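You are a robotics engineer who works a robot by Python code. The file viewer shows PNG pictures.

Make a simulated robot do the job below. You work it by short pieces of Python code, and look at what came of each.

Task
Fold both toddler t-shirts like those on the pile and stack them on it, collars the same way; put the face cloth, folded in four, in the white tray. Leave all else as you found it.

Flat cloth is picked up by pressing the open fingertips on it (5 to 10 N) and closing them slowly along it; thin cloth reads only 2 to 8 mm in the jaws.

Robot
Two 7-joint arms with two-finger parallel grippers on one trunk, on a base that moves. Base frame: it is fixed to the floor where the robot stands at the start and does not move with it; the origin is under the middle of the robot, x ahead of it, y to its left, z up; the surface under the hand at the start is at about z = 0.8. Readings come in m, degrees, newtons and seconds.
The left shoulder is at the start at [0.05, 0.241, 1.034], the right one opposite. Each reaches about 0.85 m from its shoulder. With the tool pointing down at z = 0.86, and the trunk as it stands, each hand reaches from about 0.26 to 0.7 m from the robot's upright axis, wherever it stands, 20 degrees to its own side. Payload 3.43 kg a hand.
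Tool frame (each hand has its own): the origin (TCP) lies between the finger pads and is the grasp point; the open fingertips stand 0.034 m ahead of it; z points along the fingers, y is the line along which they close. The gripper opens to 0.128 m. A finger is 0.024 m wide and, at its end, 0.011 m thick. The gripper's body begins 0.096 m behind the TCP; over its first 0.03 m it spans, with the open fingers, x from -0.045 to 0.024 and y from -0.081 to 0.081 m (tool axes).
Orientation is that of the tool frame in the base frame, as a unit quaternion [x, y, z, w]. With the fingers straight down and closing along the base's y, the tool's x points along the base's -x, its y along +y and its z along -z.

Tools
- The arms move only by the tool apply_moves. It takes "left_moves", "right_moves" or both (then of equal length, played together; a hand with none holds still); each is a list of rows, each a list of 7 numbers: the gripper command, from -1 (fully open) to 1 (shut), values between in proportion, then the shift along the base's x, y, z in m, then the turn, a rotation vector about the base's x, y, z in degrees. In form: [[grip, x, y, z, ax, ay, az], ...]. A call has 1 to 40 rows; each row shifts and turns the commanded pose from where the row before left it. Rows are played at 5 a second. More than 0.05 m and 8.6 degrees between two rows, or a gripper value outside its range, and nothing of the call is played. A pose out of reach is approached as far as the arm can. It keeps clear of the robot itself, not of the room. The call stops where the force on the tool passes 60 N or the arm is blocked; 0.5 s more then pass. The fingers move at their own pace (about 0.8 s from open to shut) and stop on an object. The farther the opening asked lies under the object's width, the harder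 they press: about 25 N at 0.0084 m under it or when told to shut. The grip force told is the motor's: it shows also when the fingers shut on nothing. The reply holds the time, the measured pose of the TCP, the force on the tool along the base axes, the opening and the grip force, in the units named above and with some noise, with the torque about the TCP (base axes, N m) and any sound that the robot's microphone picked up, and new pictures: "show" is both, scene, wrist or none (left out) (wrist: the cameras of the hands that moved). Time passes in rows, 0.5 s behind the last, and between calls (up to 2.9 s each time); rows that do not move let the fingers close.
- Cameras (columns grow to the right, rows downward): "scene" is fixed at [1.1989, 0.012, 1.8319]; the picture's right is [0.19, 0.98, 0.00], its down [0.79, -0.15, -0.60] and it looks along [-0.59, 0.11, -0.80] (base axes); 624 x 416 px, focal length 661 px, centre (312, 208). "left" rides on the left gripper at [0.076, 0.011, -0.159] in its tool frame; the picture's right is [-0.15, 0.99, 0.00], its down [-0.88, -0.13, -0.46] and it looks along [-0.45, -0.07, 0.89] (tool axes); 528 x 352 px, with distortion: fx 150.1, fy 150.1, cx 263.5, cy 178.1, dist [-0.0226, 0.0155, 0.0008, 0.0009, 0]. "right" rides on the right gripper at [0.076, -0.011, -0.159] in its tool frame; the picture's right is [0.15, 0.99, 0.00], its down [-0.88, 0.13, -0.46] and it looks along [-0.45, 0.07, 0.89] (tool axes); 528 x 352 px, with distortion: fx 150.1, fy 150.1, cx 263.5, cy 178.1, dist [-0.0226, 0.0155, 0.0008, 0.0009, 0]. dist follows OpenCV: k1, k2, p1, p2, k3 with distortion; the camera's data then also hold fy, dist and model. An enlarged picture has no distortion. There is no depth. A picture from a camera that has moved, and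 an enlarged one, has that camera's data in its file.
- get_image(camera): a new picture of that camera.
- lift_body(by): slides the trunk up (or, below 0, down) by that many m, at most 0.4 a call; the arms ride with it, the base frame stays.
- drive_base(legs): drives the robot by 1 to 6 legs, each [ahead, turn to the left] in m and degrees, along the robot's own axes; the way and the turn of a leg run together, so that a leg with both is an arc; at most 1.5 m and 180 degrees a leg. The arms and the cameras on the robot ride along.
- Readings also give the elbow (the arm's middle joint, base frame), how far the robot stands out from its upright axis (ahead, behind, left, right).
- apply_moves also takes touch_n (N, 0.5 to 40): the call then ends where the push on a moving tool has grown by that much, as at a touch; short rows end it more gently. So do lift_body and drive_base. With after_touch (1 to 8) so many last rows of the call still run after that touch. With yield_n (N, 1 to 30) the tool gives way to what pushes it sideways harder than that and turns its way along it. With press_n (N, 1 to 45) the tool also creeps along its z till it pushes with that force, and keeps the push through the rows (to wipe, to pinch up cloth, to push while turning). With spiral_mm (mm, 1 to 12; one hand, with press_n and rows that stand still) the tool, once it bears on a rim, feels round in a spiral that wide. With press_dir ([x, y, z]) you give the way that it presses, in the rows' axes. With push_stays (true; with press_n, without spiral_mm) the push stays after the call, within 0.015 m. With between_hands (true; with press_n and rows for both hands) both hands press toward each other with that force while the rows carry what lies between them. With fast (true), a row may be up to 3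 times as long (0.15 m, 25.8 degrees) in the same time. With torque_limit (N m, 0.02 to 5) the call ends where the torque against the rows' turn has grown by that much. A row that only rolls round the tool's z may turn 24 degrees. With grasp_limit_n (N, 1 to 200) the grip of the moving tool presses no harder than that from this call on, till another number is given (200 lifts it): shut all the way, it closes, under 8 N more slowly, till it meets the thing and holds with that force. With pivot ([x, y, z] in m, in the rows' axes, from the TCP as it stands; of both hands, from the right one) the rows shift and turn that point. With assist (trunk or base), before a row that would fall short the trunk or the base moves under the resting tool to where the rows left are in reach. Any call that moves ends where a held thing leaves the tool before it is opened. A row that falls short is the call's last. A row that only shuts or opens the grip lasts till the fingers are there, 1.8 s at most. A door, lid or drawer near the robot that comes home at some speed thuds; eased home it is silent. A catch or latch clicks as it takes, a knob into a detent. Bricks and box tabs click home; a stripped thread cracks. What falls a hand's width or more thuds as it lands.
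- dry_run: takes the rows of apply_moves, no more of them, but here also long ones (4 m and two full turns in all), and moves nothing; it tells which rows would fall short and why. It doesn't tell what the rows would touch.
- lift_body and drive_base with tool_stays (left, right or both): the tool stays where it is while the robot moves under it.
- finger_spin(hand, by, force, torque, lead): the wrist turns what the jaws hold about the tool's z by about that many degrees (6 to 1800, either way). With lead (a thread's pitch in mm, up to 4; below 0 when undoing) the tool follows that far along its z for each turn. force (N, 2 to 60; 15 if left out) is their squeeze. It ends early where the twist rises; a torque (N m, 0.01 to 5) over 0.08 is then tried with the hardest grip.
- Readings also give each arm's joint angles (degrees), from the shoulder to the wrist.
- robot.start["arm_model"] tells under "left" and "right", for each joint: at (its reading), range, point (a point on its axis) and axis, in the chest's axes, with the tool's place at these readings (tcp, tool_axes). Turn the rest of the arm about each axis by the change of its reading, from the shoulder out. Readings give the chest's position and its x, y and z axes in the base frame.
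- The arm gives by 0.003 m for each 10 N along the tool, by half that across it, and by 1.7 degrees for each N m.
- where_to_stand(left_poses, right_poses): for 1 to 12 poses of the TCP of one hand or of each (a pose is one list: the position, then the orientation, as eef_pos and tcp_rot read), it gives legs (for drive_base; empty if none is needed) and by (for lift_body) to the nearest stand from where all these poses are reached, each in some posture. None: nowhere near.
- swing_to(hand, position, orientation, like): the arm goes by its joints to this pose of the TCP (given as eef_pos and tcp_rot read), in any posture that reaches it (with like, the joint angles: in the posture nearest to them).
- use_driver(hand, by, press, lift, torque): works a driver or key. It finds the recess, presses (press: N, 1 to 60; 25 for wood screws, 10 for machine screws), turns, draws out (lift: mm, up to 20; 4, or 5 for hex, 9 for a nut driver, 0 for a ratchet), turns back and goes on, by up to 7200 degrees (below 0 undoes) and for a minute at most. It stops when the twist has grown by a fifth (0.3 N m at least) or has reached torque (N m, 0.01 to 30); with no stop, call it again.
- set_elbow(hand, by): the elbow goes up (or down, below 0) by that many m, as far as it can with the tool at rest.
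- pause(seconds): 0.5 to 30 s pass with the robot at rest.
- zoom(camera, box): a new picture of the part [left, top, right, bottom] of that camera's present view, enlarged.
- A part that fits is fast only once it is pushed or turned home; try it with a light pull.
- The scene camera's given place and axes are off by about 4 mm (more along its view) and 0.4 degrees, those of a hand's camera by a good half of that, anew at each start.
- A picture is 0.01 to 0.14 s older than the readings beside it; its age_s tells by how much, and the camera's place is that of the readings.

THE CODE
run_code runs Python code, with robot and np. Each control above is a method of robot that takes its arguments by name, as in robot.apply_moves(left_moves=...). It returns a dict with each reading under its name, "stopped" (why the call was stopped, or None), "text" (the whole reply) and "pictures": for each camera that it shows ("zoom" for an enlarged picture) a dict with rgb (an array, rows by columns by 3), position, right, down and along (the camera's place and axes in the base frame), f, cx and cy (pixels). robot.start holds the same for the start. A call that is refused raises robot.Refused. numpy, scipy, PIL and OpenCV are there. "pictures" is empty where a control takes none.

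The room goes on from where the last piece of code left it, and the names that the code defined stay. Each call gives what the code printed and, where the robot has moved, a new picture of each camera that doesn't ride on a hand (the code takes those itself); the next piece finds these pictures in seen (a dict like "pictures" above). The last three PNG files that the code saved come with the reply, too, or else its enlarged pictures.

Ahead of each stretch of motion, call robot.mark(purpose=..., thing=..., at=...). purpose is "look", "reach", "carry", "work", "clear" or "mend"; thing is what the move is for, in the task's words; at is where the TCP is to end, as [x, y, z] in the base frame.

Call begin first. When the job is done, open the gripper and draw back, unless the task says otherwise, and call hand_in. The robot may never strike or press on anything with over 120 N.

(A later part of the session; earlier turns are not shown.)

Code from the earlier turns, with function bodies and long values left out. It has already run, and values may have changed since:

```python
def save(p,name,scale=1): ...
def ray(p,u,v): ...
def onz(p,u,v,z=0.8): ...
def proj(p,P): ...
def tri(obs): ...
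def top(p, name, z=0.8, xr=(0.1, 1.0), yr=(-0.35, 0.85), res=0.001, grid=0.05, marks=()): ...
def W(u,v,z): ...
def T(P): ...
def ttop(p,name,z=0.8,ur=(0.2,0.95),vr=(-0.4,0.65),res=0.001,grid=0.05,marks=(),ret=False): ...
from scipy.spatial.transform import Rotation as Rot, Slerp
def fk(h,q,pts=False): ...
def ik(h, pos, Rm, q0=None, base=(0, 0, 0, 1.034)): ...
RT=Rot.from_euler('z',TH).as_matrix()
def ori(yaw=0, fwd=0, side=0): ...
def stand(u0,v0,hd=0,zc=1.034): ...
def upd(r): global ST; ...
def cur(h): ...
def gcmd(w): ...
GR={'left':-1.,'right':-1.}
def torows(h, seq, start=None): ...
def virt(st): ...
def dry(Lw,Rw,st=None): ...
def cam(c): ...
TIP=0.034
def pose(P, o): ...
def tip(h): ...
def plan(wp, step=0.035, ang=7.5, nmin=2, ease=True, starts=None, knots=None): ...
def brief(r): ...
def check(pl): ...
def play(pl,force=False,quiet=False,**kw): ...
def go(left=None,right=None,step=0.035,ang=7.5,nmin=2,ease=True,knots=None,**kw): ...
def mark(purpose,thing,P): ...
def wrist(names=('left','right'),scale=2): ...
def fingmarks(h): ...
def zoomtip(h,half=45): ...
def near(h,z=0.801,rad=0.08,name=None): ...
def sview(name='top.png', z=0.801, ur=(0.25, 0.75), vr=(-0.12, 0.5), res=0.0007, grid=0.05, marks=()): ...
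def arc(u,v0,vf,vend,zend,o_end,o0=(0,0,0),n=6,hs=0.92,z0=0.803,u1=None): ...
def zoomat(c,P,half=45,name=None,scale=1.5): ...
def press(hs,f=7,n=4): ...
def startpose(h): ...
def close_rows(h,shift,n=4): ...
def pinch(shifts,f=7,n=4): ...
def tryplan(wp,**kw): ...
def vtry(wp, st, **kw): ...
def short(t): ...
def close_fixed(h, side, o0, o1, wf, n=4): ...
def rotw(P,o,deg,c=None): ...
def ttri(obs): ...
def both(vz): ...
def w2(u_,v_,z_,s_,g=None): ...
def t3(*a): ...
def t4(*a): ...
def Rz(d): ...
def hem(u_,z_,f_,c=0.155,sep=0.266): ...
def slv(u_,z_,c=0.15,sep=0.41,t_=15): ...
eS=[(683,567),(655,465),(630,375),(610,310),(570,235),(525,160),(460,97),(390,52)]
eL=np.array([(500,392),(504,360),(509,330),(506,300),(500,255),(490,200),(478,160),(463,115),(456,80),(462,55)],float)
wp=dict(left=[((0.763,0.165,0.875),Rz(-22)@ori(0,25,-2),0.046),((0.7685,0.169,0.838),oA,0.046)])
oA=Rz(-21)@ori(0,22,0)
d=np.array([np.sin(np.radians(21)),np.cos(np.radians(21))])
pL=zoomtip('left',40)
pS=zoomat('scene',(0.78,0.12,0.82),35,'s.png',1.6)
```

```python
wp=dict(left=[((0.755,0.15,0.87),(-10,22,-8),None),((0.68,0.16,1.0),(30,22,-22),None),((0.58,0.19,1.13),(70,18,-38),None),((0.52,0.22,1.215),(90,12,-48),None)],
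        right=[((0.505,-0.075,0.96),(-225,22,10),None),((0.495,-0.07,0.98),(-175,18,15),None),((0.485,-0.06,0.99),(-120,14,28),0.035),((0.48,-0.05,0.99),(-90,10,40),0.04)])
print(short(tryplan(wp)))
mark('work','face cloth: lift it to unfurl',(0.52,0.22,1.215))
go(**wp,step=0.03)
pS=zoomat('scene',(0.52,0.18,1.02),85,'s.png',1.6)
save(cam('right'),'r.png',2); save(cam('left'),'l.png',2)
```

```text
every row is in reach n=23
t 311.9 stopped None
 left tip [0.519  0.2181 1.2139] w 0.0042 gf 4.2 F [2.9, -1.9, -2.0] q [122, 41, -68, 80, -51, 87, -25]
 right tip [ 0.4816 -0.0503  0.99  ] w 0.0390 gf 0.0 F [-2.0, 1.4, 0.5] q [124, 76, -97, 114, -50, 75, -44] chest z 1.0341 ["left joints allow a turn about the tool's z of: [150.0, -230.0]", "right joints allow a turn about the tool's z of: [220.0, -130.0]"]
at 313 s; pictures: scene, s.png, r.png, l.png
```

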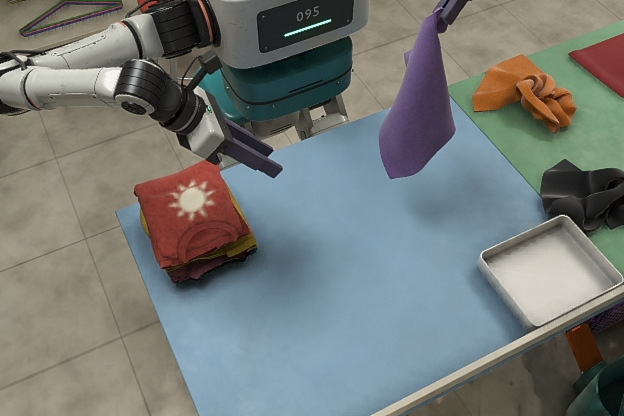

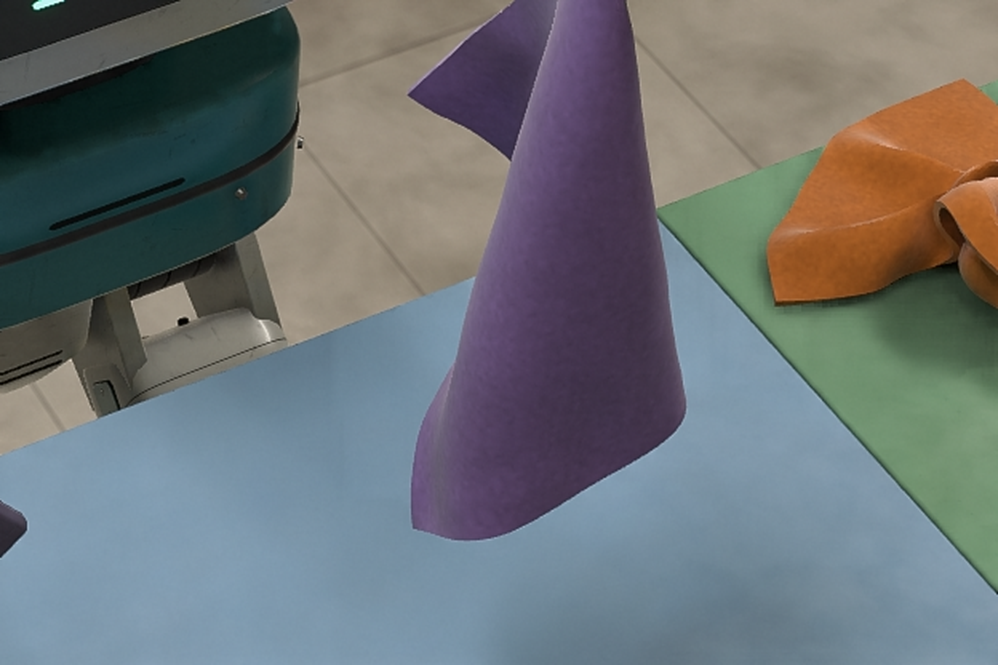

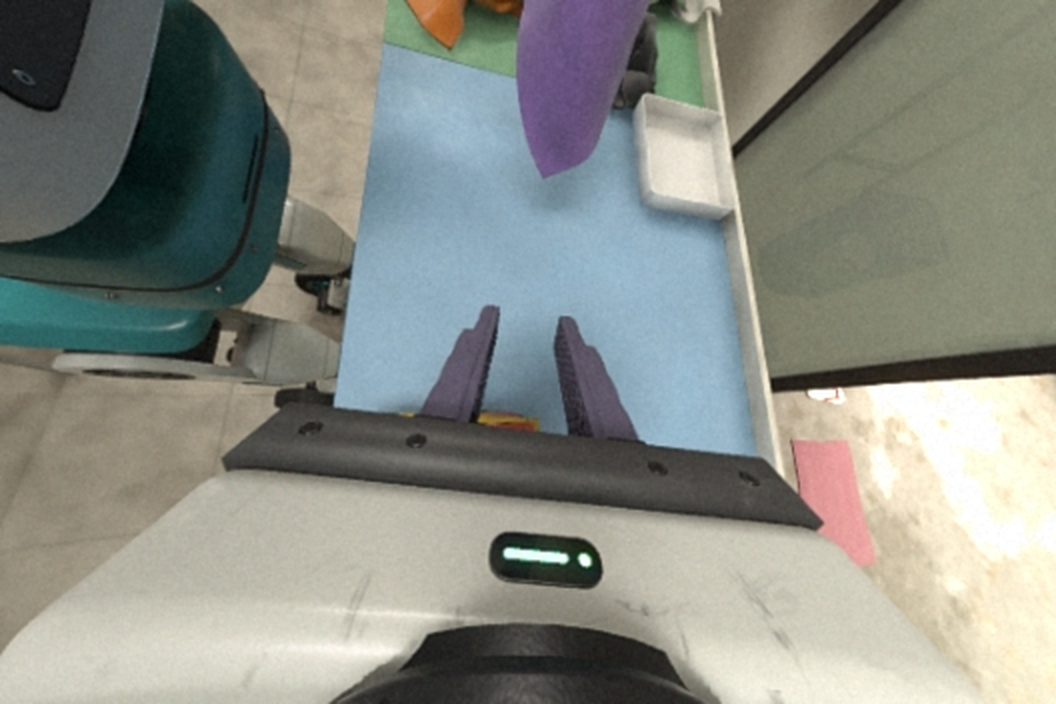

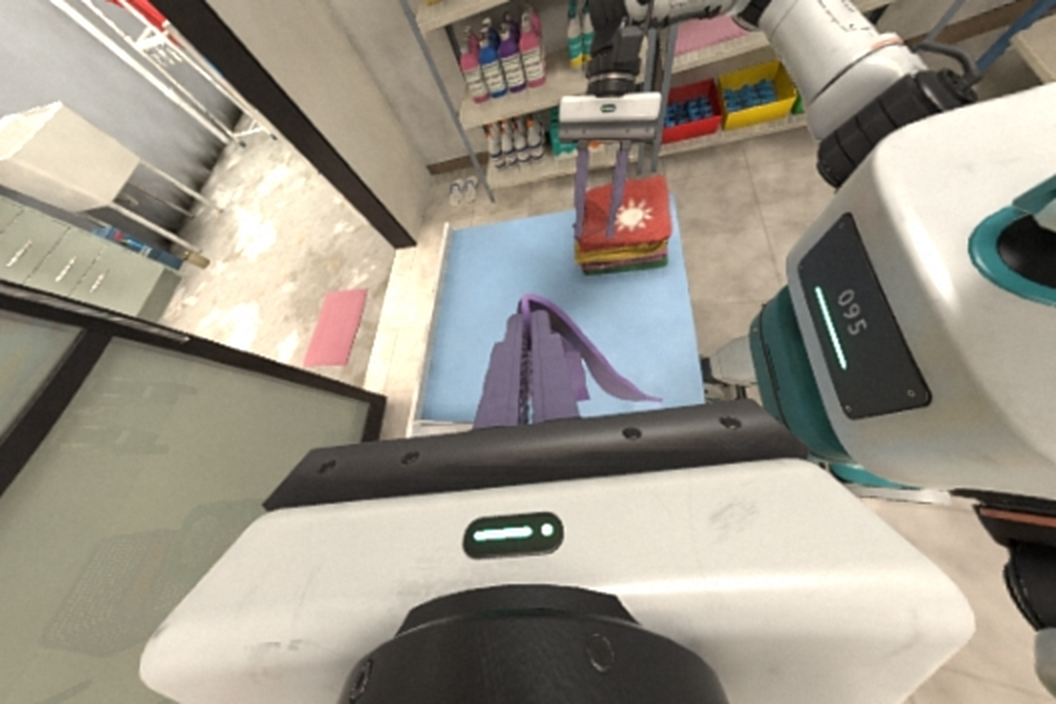

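```python
pL=cam('left'); pR=cam('right')
B,res=t4((pS,409,95,1.6),(pL,661,400,2)); print('B',B,res)
print('C',t4((pS,414,527,1.6),(pR,544,177,2)))
pS2=zoomat('scene',tuple(B+[0.02,0,0.05]),45,'s.png',1.8)
pL2=zoomat('left',tuple(B+[0.04,0,0.04]),40,'l.png',1.8)
```

```text
B [0.3971 0.2201 1.0355] [(19.4, 9.0), (5.1, -4.9)]
C (array([0.5191, 0.1489, 0.9115]), [(2.8, -4.9), (0.3, 2.1)])
at 316 s; pictures: s.png, l.png
```

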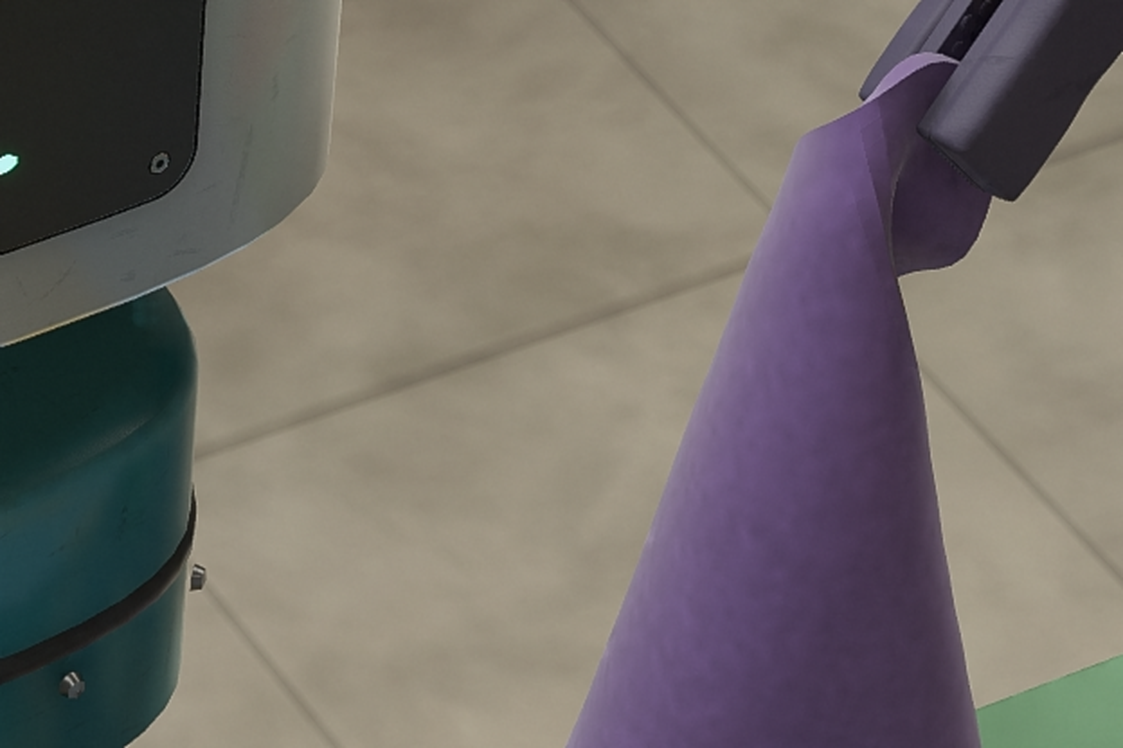

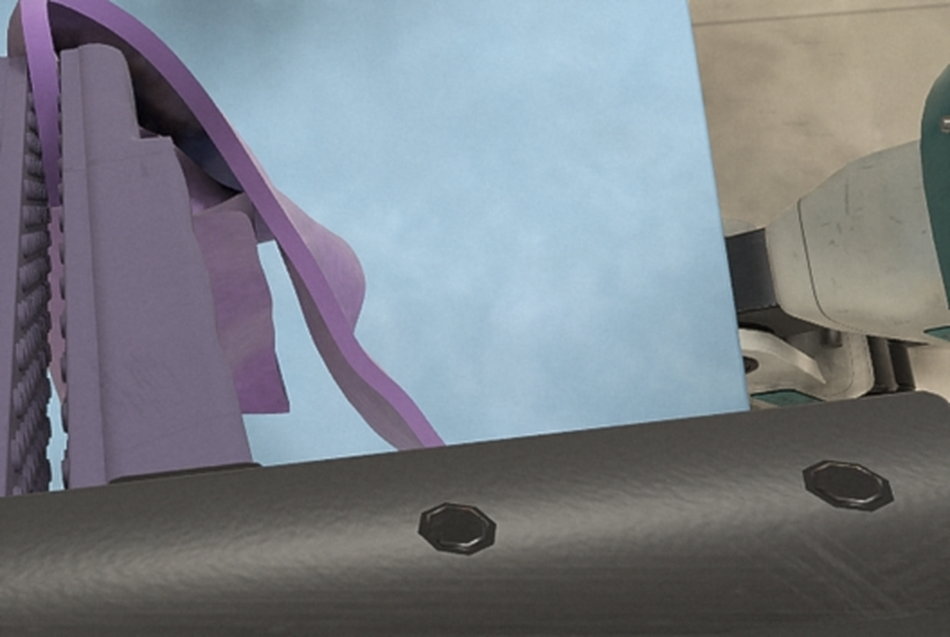

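```python
r=upd(robot.pause(seconds=1.5)); brief(r)
pS=zoomat('scene',(0.50,0.2,1.05),75,'s.png',1.8)
pL=zoomat('left',(0.47,0.2,1.05),60,'l.png',1.8)
pR=zoomat('right',(0.50,0.2,0.95),60,'r.png',1.8)
```

```text
t 317.8 stopped None
 left tip [0.519  0.2181 1.2136] w 0.0042 gf 4.6 F [2.7, -1.8, -2.1] q [122, 41, -68, 80, -51, 87, -25]
 right tip [ 0.4809 -0.0502  0.9898] w 0.0390 gf 0.1 F [-2.0, 0.9, 0.8] q [124, 76, -97, 114, -50, 75, -44] chest z 1.0341
at 318 s; pictures: scene, s.png, l.png, r.png
```

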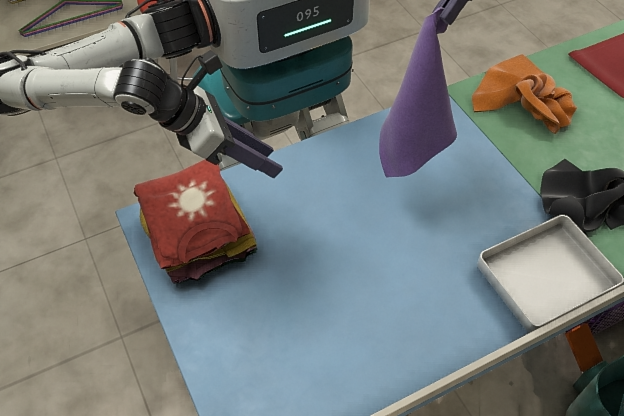

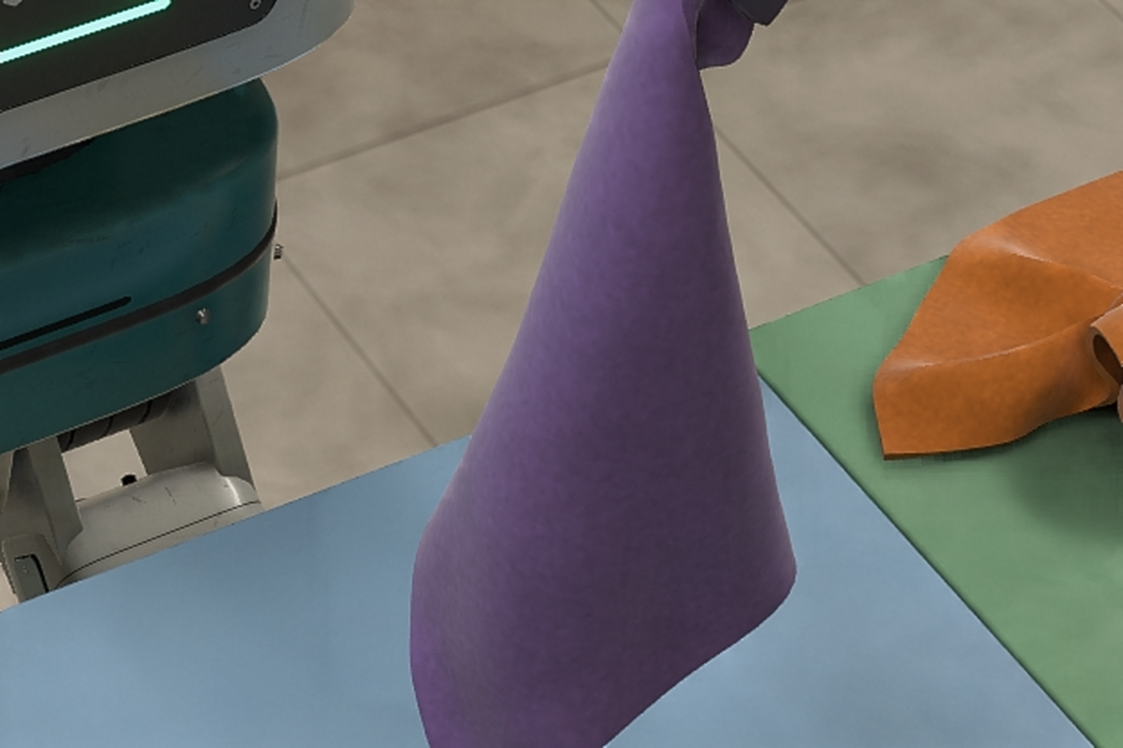

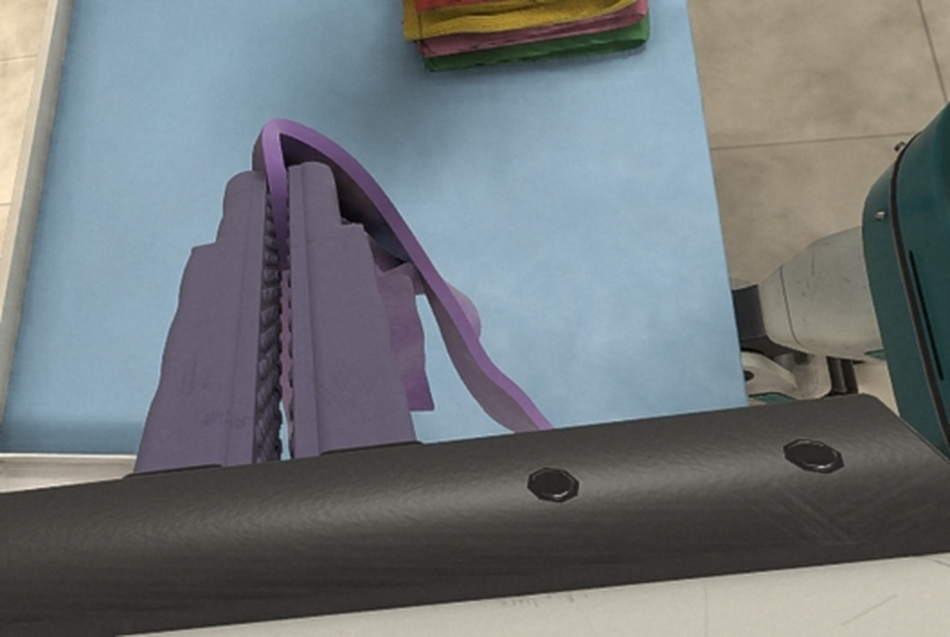

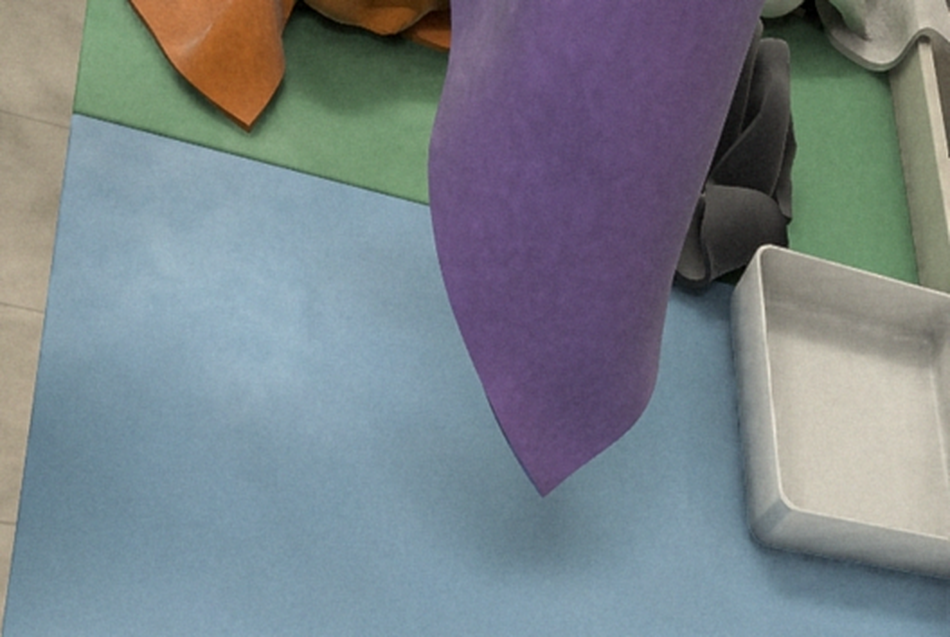

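```python
o0=ori(90,12,-48)
wp=dict(left=[((0.545,0.225,1.21),Rz(40)@o0,None),((0.57,0.23,1.20),Rz(80)@o0,None)],
        right=[((0.49,-0.04,1.0),(-90,6,55),0.045),((0.50,-0.03,1.01),(-90,3,68),0.05)])
print(short(tryplan(wp)))
mark('reach','face cloth, second corner',(0.52,0.13,1.02))
go(**wp,step=0.02,ang=6)
robot.pause(seconds=1.5)
pS=zoomat('scene',(0.53,0.17,1.04),75,'s.png',1.8)
pL=cam('left'); save(pL,'l.png',2)
pR=cam('right'); save(pR,'r.png',2)
```

```text
every row is in reach n=13
t 321.9 stopped None
 left tip [0.5699 0.2298 1.2005] w 0.0038 gf 4.0 F [1.4, -0.4, 1.0] q [147, 22, -93, 91, -84, 94, 63]
 right tip [ 0.5006 -0.0304  1.0098] w 0.0490 gf 0.0 F [-0.8, 3.1, 0.6] q [108, 77, -97, 103, -22, 67, -70] chest z 1.0343 ["left joints allow a turn about the tool's z of: [230.0, -110.0]", "right joints allow a turn about the tool's z of: [250.0, -100.0]"]
at 325 s; pictures: scene, s.png, l.png, r.png
```

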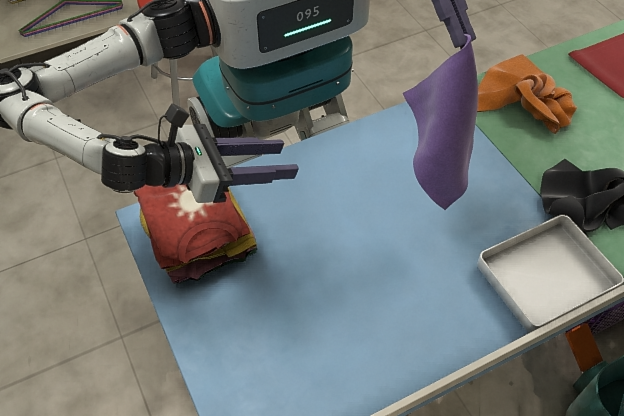

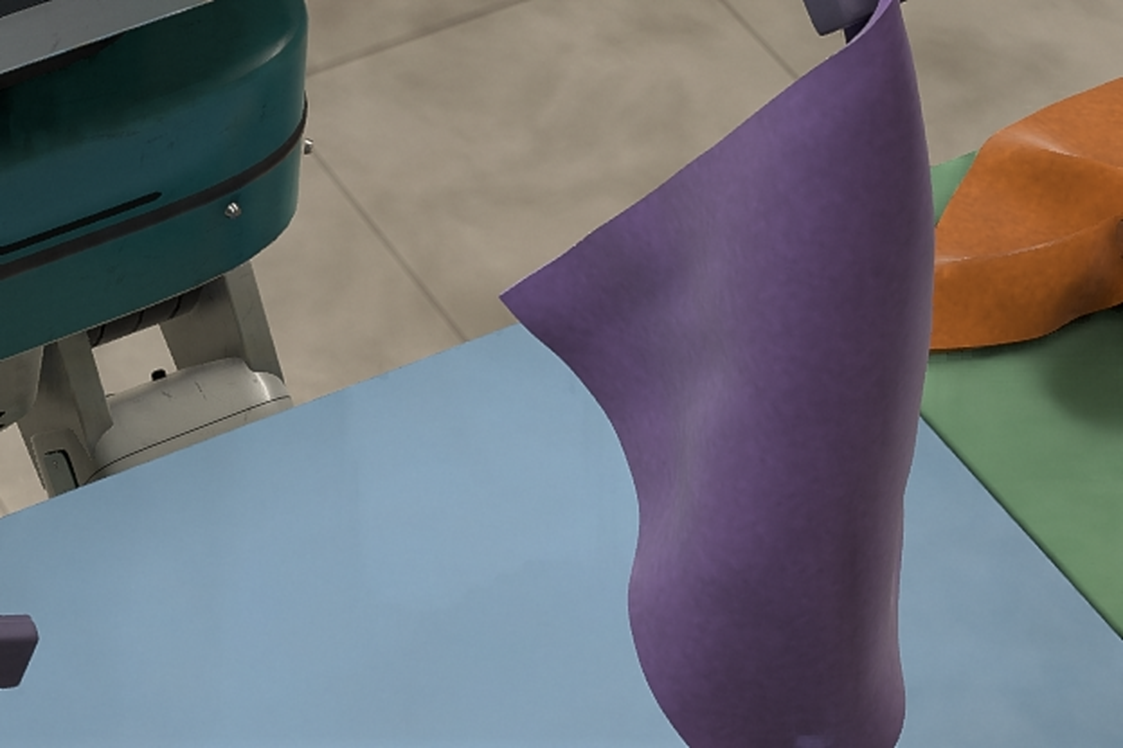

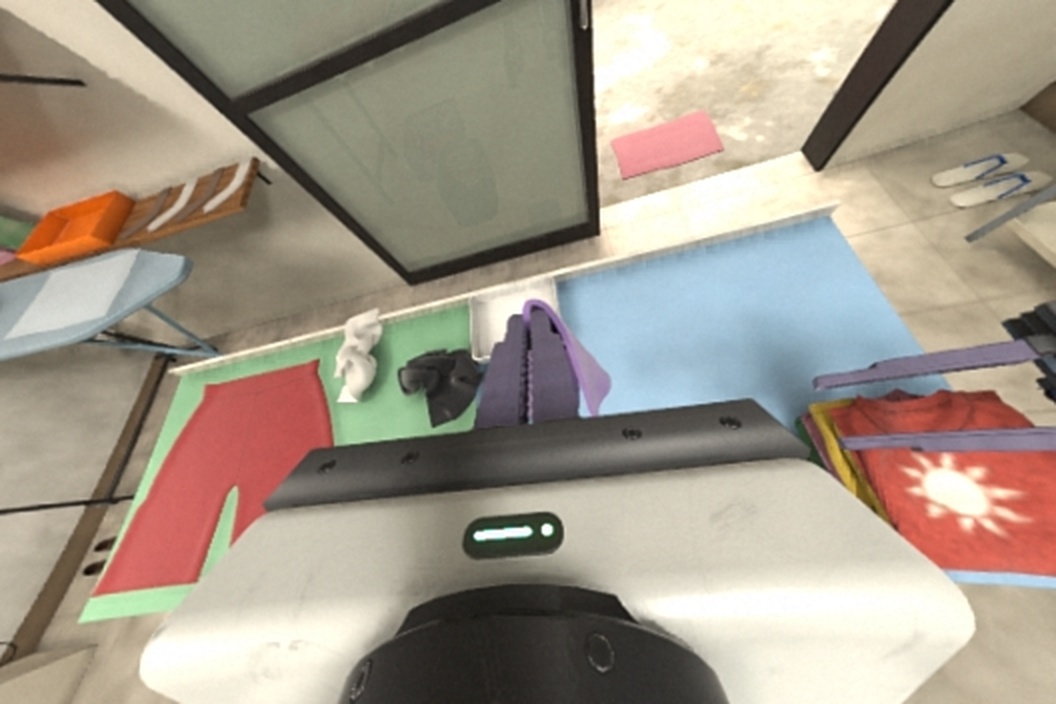

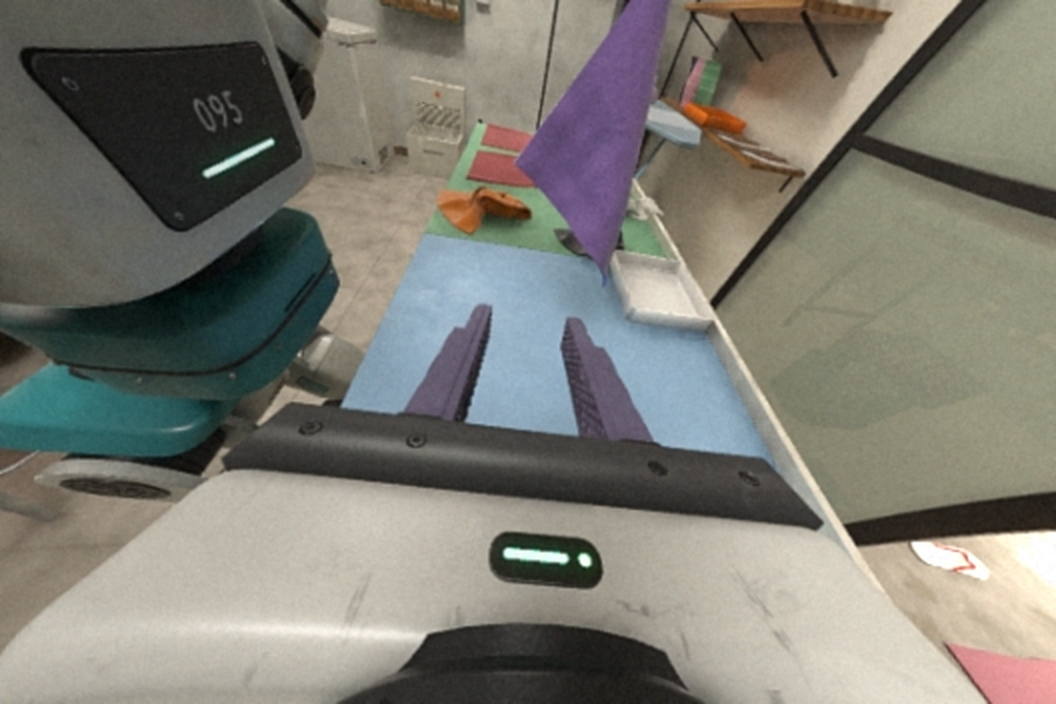

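```python
B,res=t4((pS,500,296,1.8),(pR,516,161,2)); print(B,res)
pS=zoomat('scene',tuple(B+[0.03,0.02,0]),40,'s.png',1.8)
pR=zoomat('right',tuple(B+[0.03,0.02,0]),45,'r.png',1.8)
```

```text
[0.485  0.1711 1.0468] [(-1.1, -10.4), (1.8, 3.0)]
at 326 s; pictures: s.png, r.png
```

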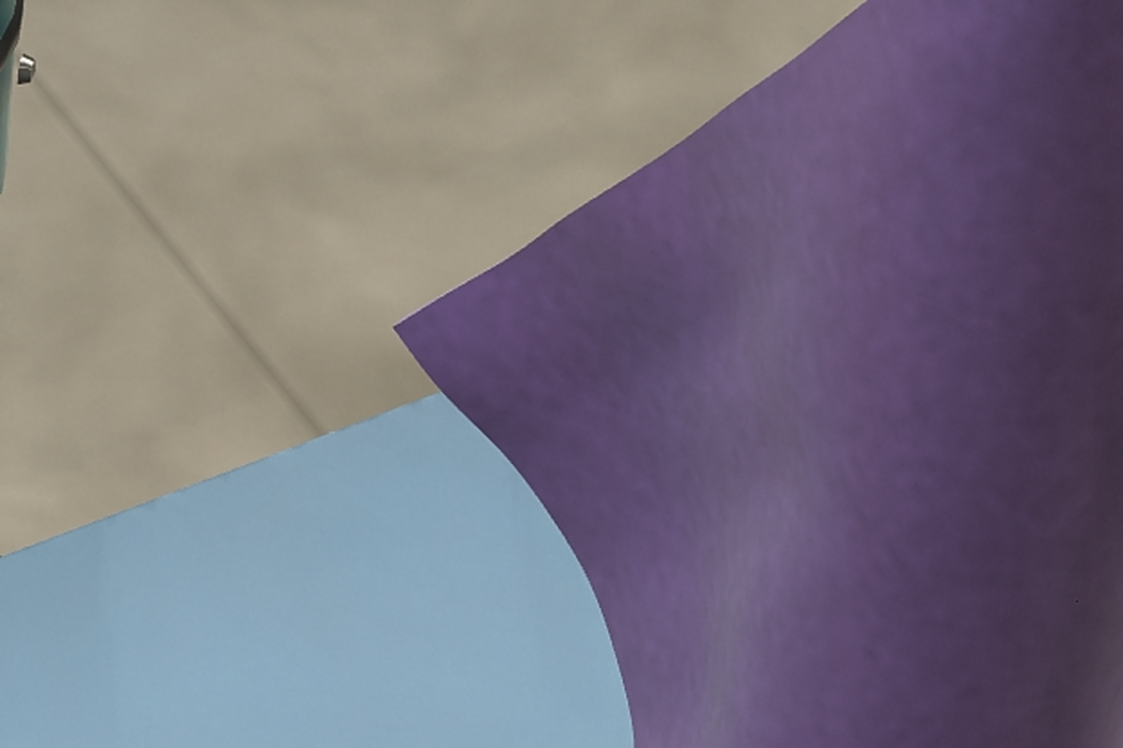

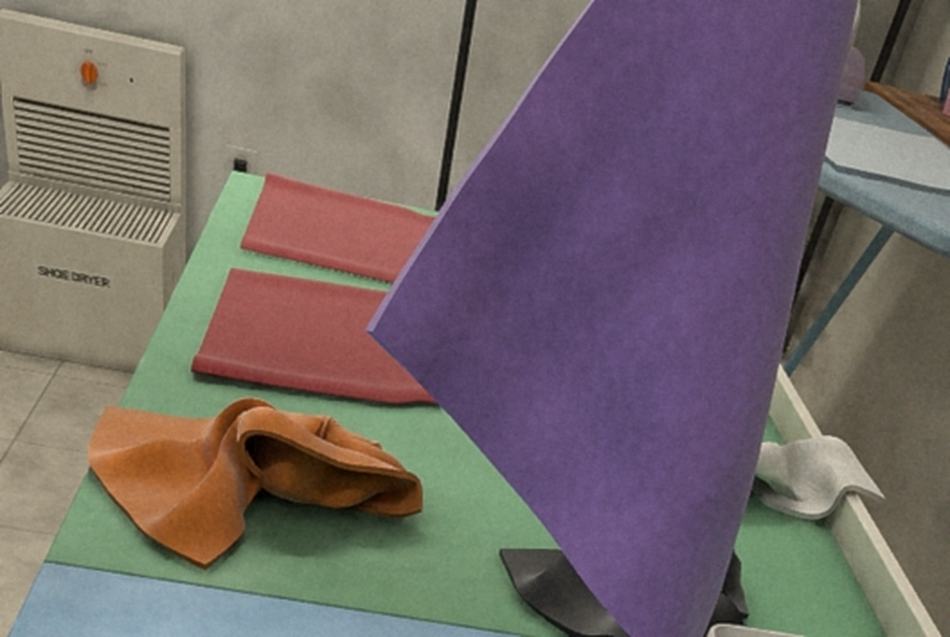

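```python
B,res=t4((pS,393,326,1.8),(pR,370,331,1.8)); print(B,res)
def edge3(eS,eR,pa,pb,sc=1.8):
    eR=np.array(eR,float); out=[]
    for x,y in eS:
        best=None
        for i in range(len(eR)-1):
            for s in np.linspace(0,1,25):
                q=eR[i]*(1-s)+eR[i+1]*s
                P,res=t4((pa,x,y,sc),(pb,q[0],q[1],sc)); e=np.abs(np.array(res)).sum()
                if best is None or e<best[0]: best=(e,P)
        out.append(best[1]); print((x,y),round(best[0],1),best[1])
    return np.array(out)
e1=edge3([(450,293),(520,252),(640,170),(860,3)],[(370,331),(440,215),(520,105),(592,0)],pS,pR)
e2=edge3([(440,392),(510,462),(580,560),(625,680)],[(370,331),(440,405),(560,552),(628,637)],pS,pR)
```

```text
[0.4836 0.1745 1.0436] [(-0.4, -5.3), (1.9, 3.2)]
(450, 293) 0.8 [0.4839 0.1865 1.0443]
(520, 252) 0.6 [0.4926 0.1941 1.0587]
(640, 170) 0.5 [0.5123 0.2021 1.0908]
(860, 3) 39.5 [0.531  0.23   1.1246]
(440, 392) 0.5 [0.4965 0.178  1.0342]
(510, 462) 2.5 [0.508  0.1872 1.0232]
(580, 560) 2.1 [0.5243 0.1941 1.0083]
(625, 680) 0.4 [0.5421 0.1948 0.9935]
at 326 s; pictures: none, as the robot has not moved
```

```python
def frame(z,y):
    z=np.array(z,float); z/=np.linalg.norm(z); y=np.array(y,float); y-=z*(y@z); y/=np.linalg.norm(y)
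    return RT@np.c_[np.cross(y,z),y,z]
zt=np.array([0.66,0.64,-0.39]); zt/=np.linalg.norm(zt)
RB=frame(zt,(0.68,-0.72,0.08)); G=np.array([0.511,0.191,1.039])
Rm=Slerp([0,1],Rot.from_matrix([cur('right')[1],RB]))(0.6).as_matrix()
wp=dict(right=[((0.465,0.07,1.05),Rm,0.05),(tuple(G-0.05*zt),RB,0.05)])
print(short(tryplan(dict(right=wp['right']+[(tuple(G),RB,None)]))))
go(**wp,step=0.03)
pS=zoomat('scene',tuple(B),35,'s.png',1.8)
pR=zoomtip('right',45); save(pR,'r.png',1.8)
```

```text
every row is in reach n=9
t 328.1 stopped None
 left tip [0.5699 0.2297 1.2003] w 0.0038 gf 3.5 F [2.3, -1.4, 1.0] q [147, 22, -93, 91, -84, 94, 62]
 right tip [0.4777 0.1584 1.0584] w 0.0490 gf 0.2 F [-1.0, 0.0, 0.0] q [135, 48, -98, 143, -117, 47, 75] chest z 1.0345 ["right joints allow a turn about the tool's z of: [140.0, -270.0]"]
at 329 s; pictures: scene, s.png, r.png
```

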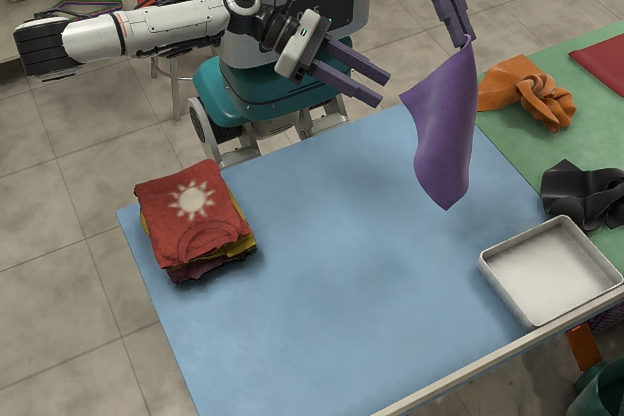

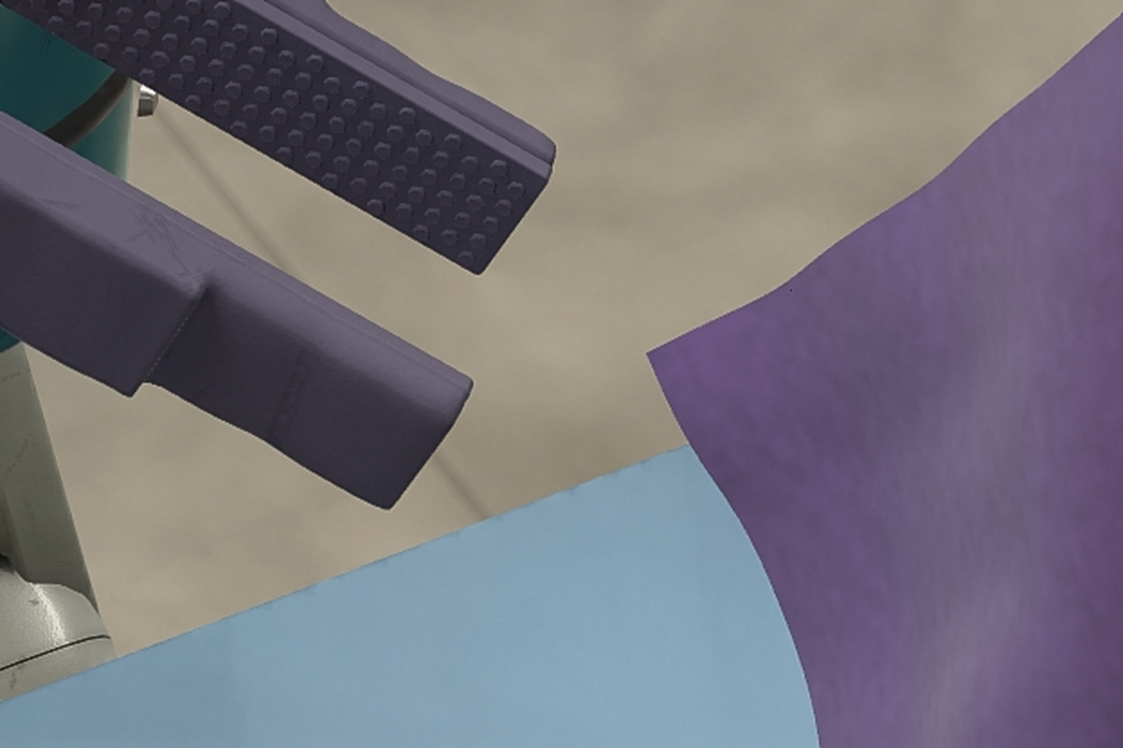

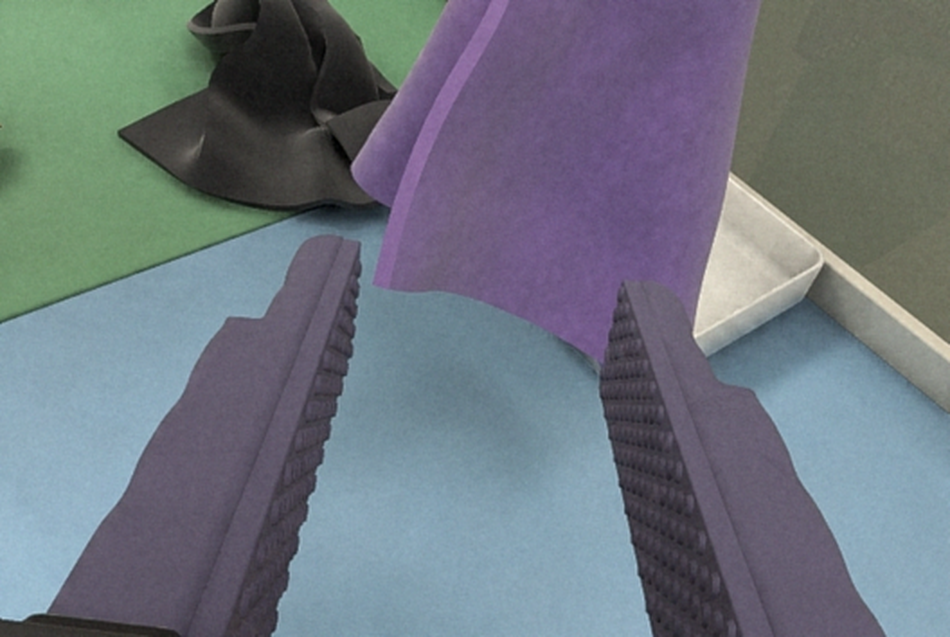

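```python
B2,res=t4((pS,648,353,1.8),(pR,382,287,1.8)); print(B2,res)
p0,R0=cur('right'); tp=p0+R0[:,2]*TIP
print('corner in tool',R0.T@(W(*B2)-tp))
e1=edge3([(720,320),(790,281),(870,220)],[(382,287),(400,210),(430,130),(465,65),(500,0)],pS,pR)
e2=edge3([(690,443),(740,520),(785,610)],[(382,287),(440,292),(490,305),(550,330),(600,365)],pS,pR)
print(np.array([R0.T@(W(*p)-tp) for p in np.r_[e1,e2]]))
```

```text
[0.4806 0.1916 1.0396] [(-1.4, 1.5), (-0.7, -1.3)]
corner in tool [-0.00612118 -0.02226362  0.03051709]
(720, 320) 0.1 [0.4893 0.1986 1.0516]
(790, 281) 0.1 [0.4989 0.2036 1.0657]
(870, 220) 0.2 [0.5128 0.2059 1.0888]
(690, 443) 0.1 [0.4932 0.1934 1.0304]
(740, 520) 0.1 [0.5042 0.1972 1.0212]
(785, 610) 0.1 [0.5169 0.1992 1.0113]
[[ 0.0091394  -0.02020729  0.03613636]
 [ 0.02590867 -0.01598637  0.04025282]
 [ 0.05110001 -0.00626739  0.04199862]
 [-0.01111664 -0.01507805  0.04355753]
 [-0.01584925 -0.0104299   0.05682693]
 [-0.02140279 -0.00335475  0.0703325 ]]
at 329 s; pictures: none, as the robot has not moved
```

```python
P1=T(tp+R0@np.array([0,-0.012,0.022])); P2=T(tp+R0@np.array([0,-0.011,0.058]))
go(right=[(tuple(P1),RB,None),(tuple(P2),RB,None)],step=0.018,quiet=True)
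r=upd(robot.apply_moves(right_moves=[[1,0,0,0,0,0,0]]*2)); GR['right']=1.; brief(r)
pS=zoomat('scene',tuple(B2+[0.02,0.01,0.02]),40,'s.png',1.8)
pR=zoomtip('right',45); save(pR,'r.png',1.6)
pL=zoomtip('left',35); save(pL,'l.png',1.6)
```

```text
t 331.5 stopped None
 left tip [0.57   0.23   1.2002] w 0.0038 gf 3.5 F [3.0, -1.7, 0.6] q [147, 22, -93, 91, -84, 94, 62]
 right tip [0.5089 0.2032 1.0342] w 0.0029 gf 25.5 F [-2.6, 0.1, 2.0] q [128, 37, -100, 137, -130, 49, 82] chest z 1.0344 ["right joints allow a turn about the tool's z of: [160.0, -310.0]"]
at 332 s; pictures: scene, s.png, r.png, l.png
```

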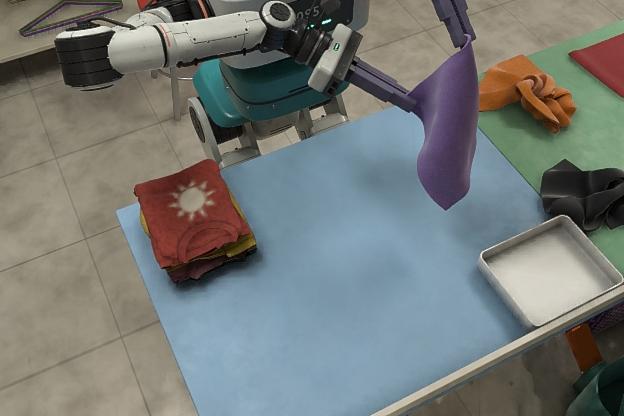

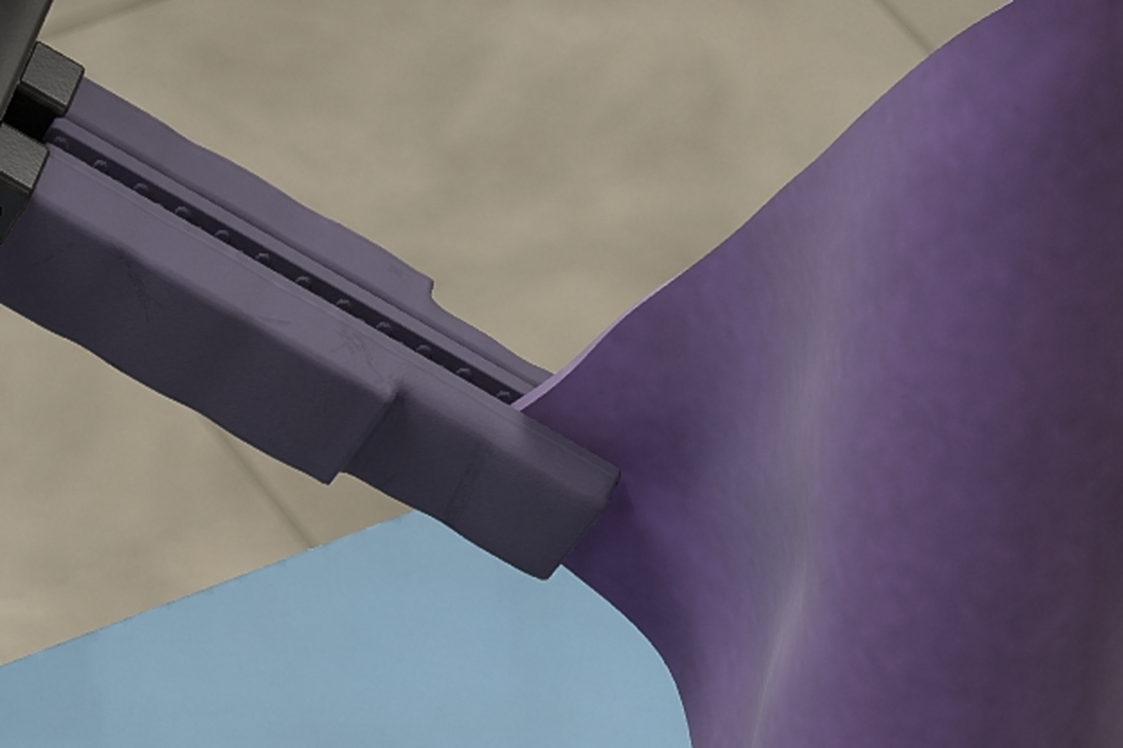

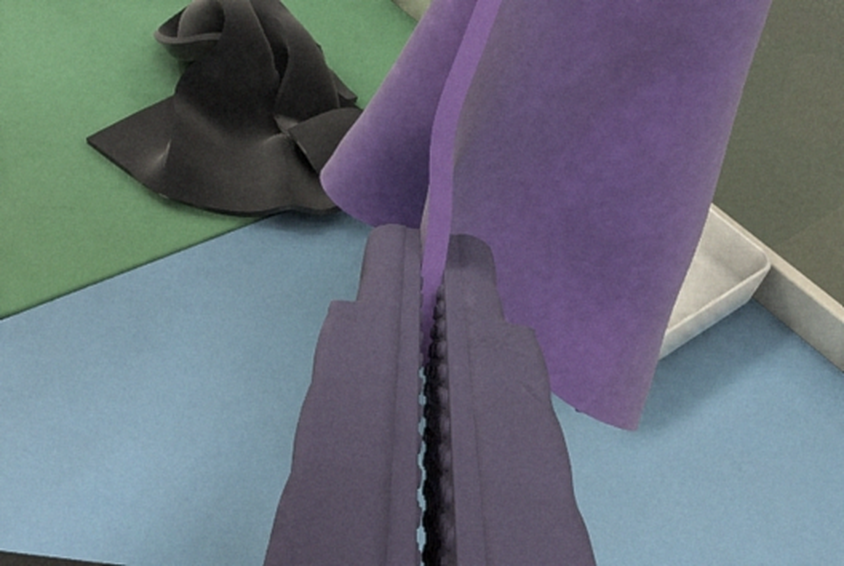

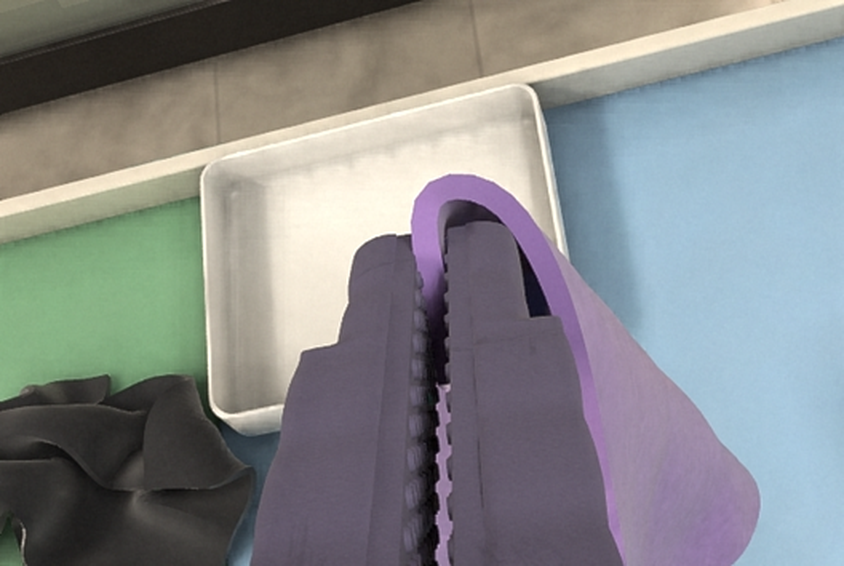

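```python
Ra=Slerp([0,1],Rot.from_matrix([cur('left')[1],ori(90,5,-24)]))(0.5).as_matrix()
Rb=Slerp([0,1],Rot.from_matrix([cur('right')[1],ori(-90,5,20)]))(0.5).as_matrix()
wp=dict(left=[((0.535,0.265,1.155),Ra,None),((0.46,0.27,1.085),(90,5,-24),None)],
        right=[((0.49,0.125,1.05),Rb,None),((0.46,0.073,1.085),(-90,5,20),None)])
pl=plan(wp,step=0.02,ang=6.5)
sep=[np.linalg.norm((a[0]+a[1][:,2]*TIP)-(b[0]+b[1][:,2]*TIP)) for a,b in zip(pl['left'][1],pl['right'][1])]; print(np.round(sep,3))
print(short(tryplan(wp)))
mark('work','face cloth: spread it by two corners',(0.46,0.27,1.085))
play(pl)
pS=zoomat('scene',(0.46,0.17,0.98),70,'s.png',1.8)
pL=zoomat('left',(0.46,0.17,1.0),85,'l.png',1.5); pR=zoomat('right',(0.46,0.17,1.0),85,'r.png',1.5)
```

```text
[0.177 0.176 0.176 0.176 0.177 0.178 0.18  0.181 0.181 0.182 0.183 0.185
 0.188 0.191 0.195 0.197]
every row is in reach n=14
t 336.1 stopped None
 left tip [0.4601 0.2693 1.0854] w 0.0038 gf 4.5 F [2.4, -0.6, 0.8] q [125, 46, -78, 98, -51, 97, -23]
 right tip [0.4603 0.0729 1.0845] w 0.0029 gf 24.7 F [-0.7, 1.9, -1.0] q [137, 37, -93, 96, -45, 90, -23] chest z 1.0341 ["left joints allow a turn about the tool's z of: [160.0, -220.0]", "right joints allow a turn about the tool's z of: [220.0, -160.0]"]
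at 337 s; pictures: scene, s.png, l.png, r.png
```

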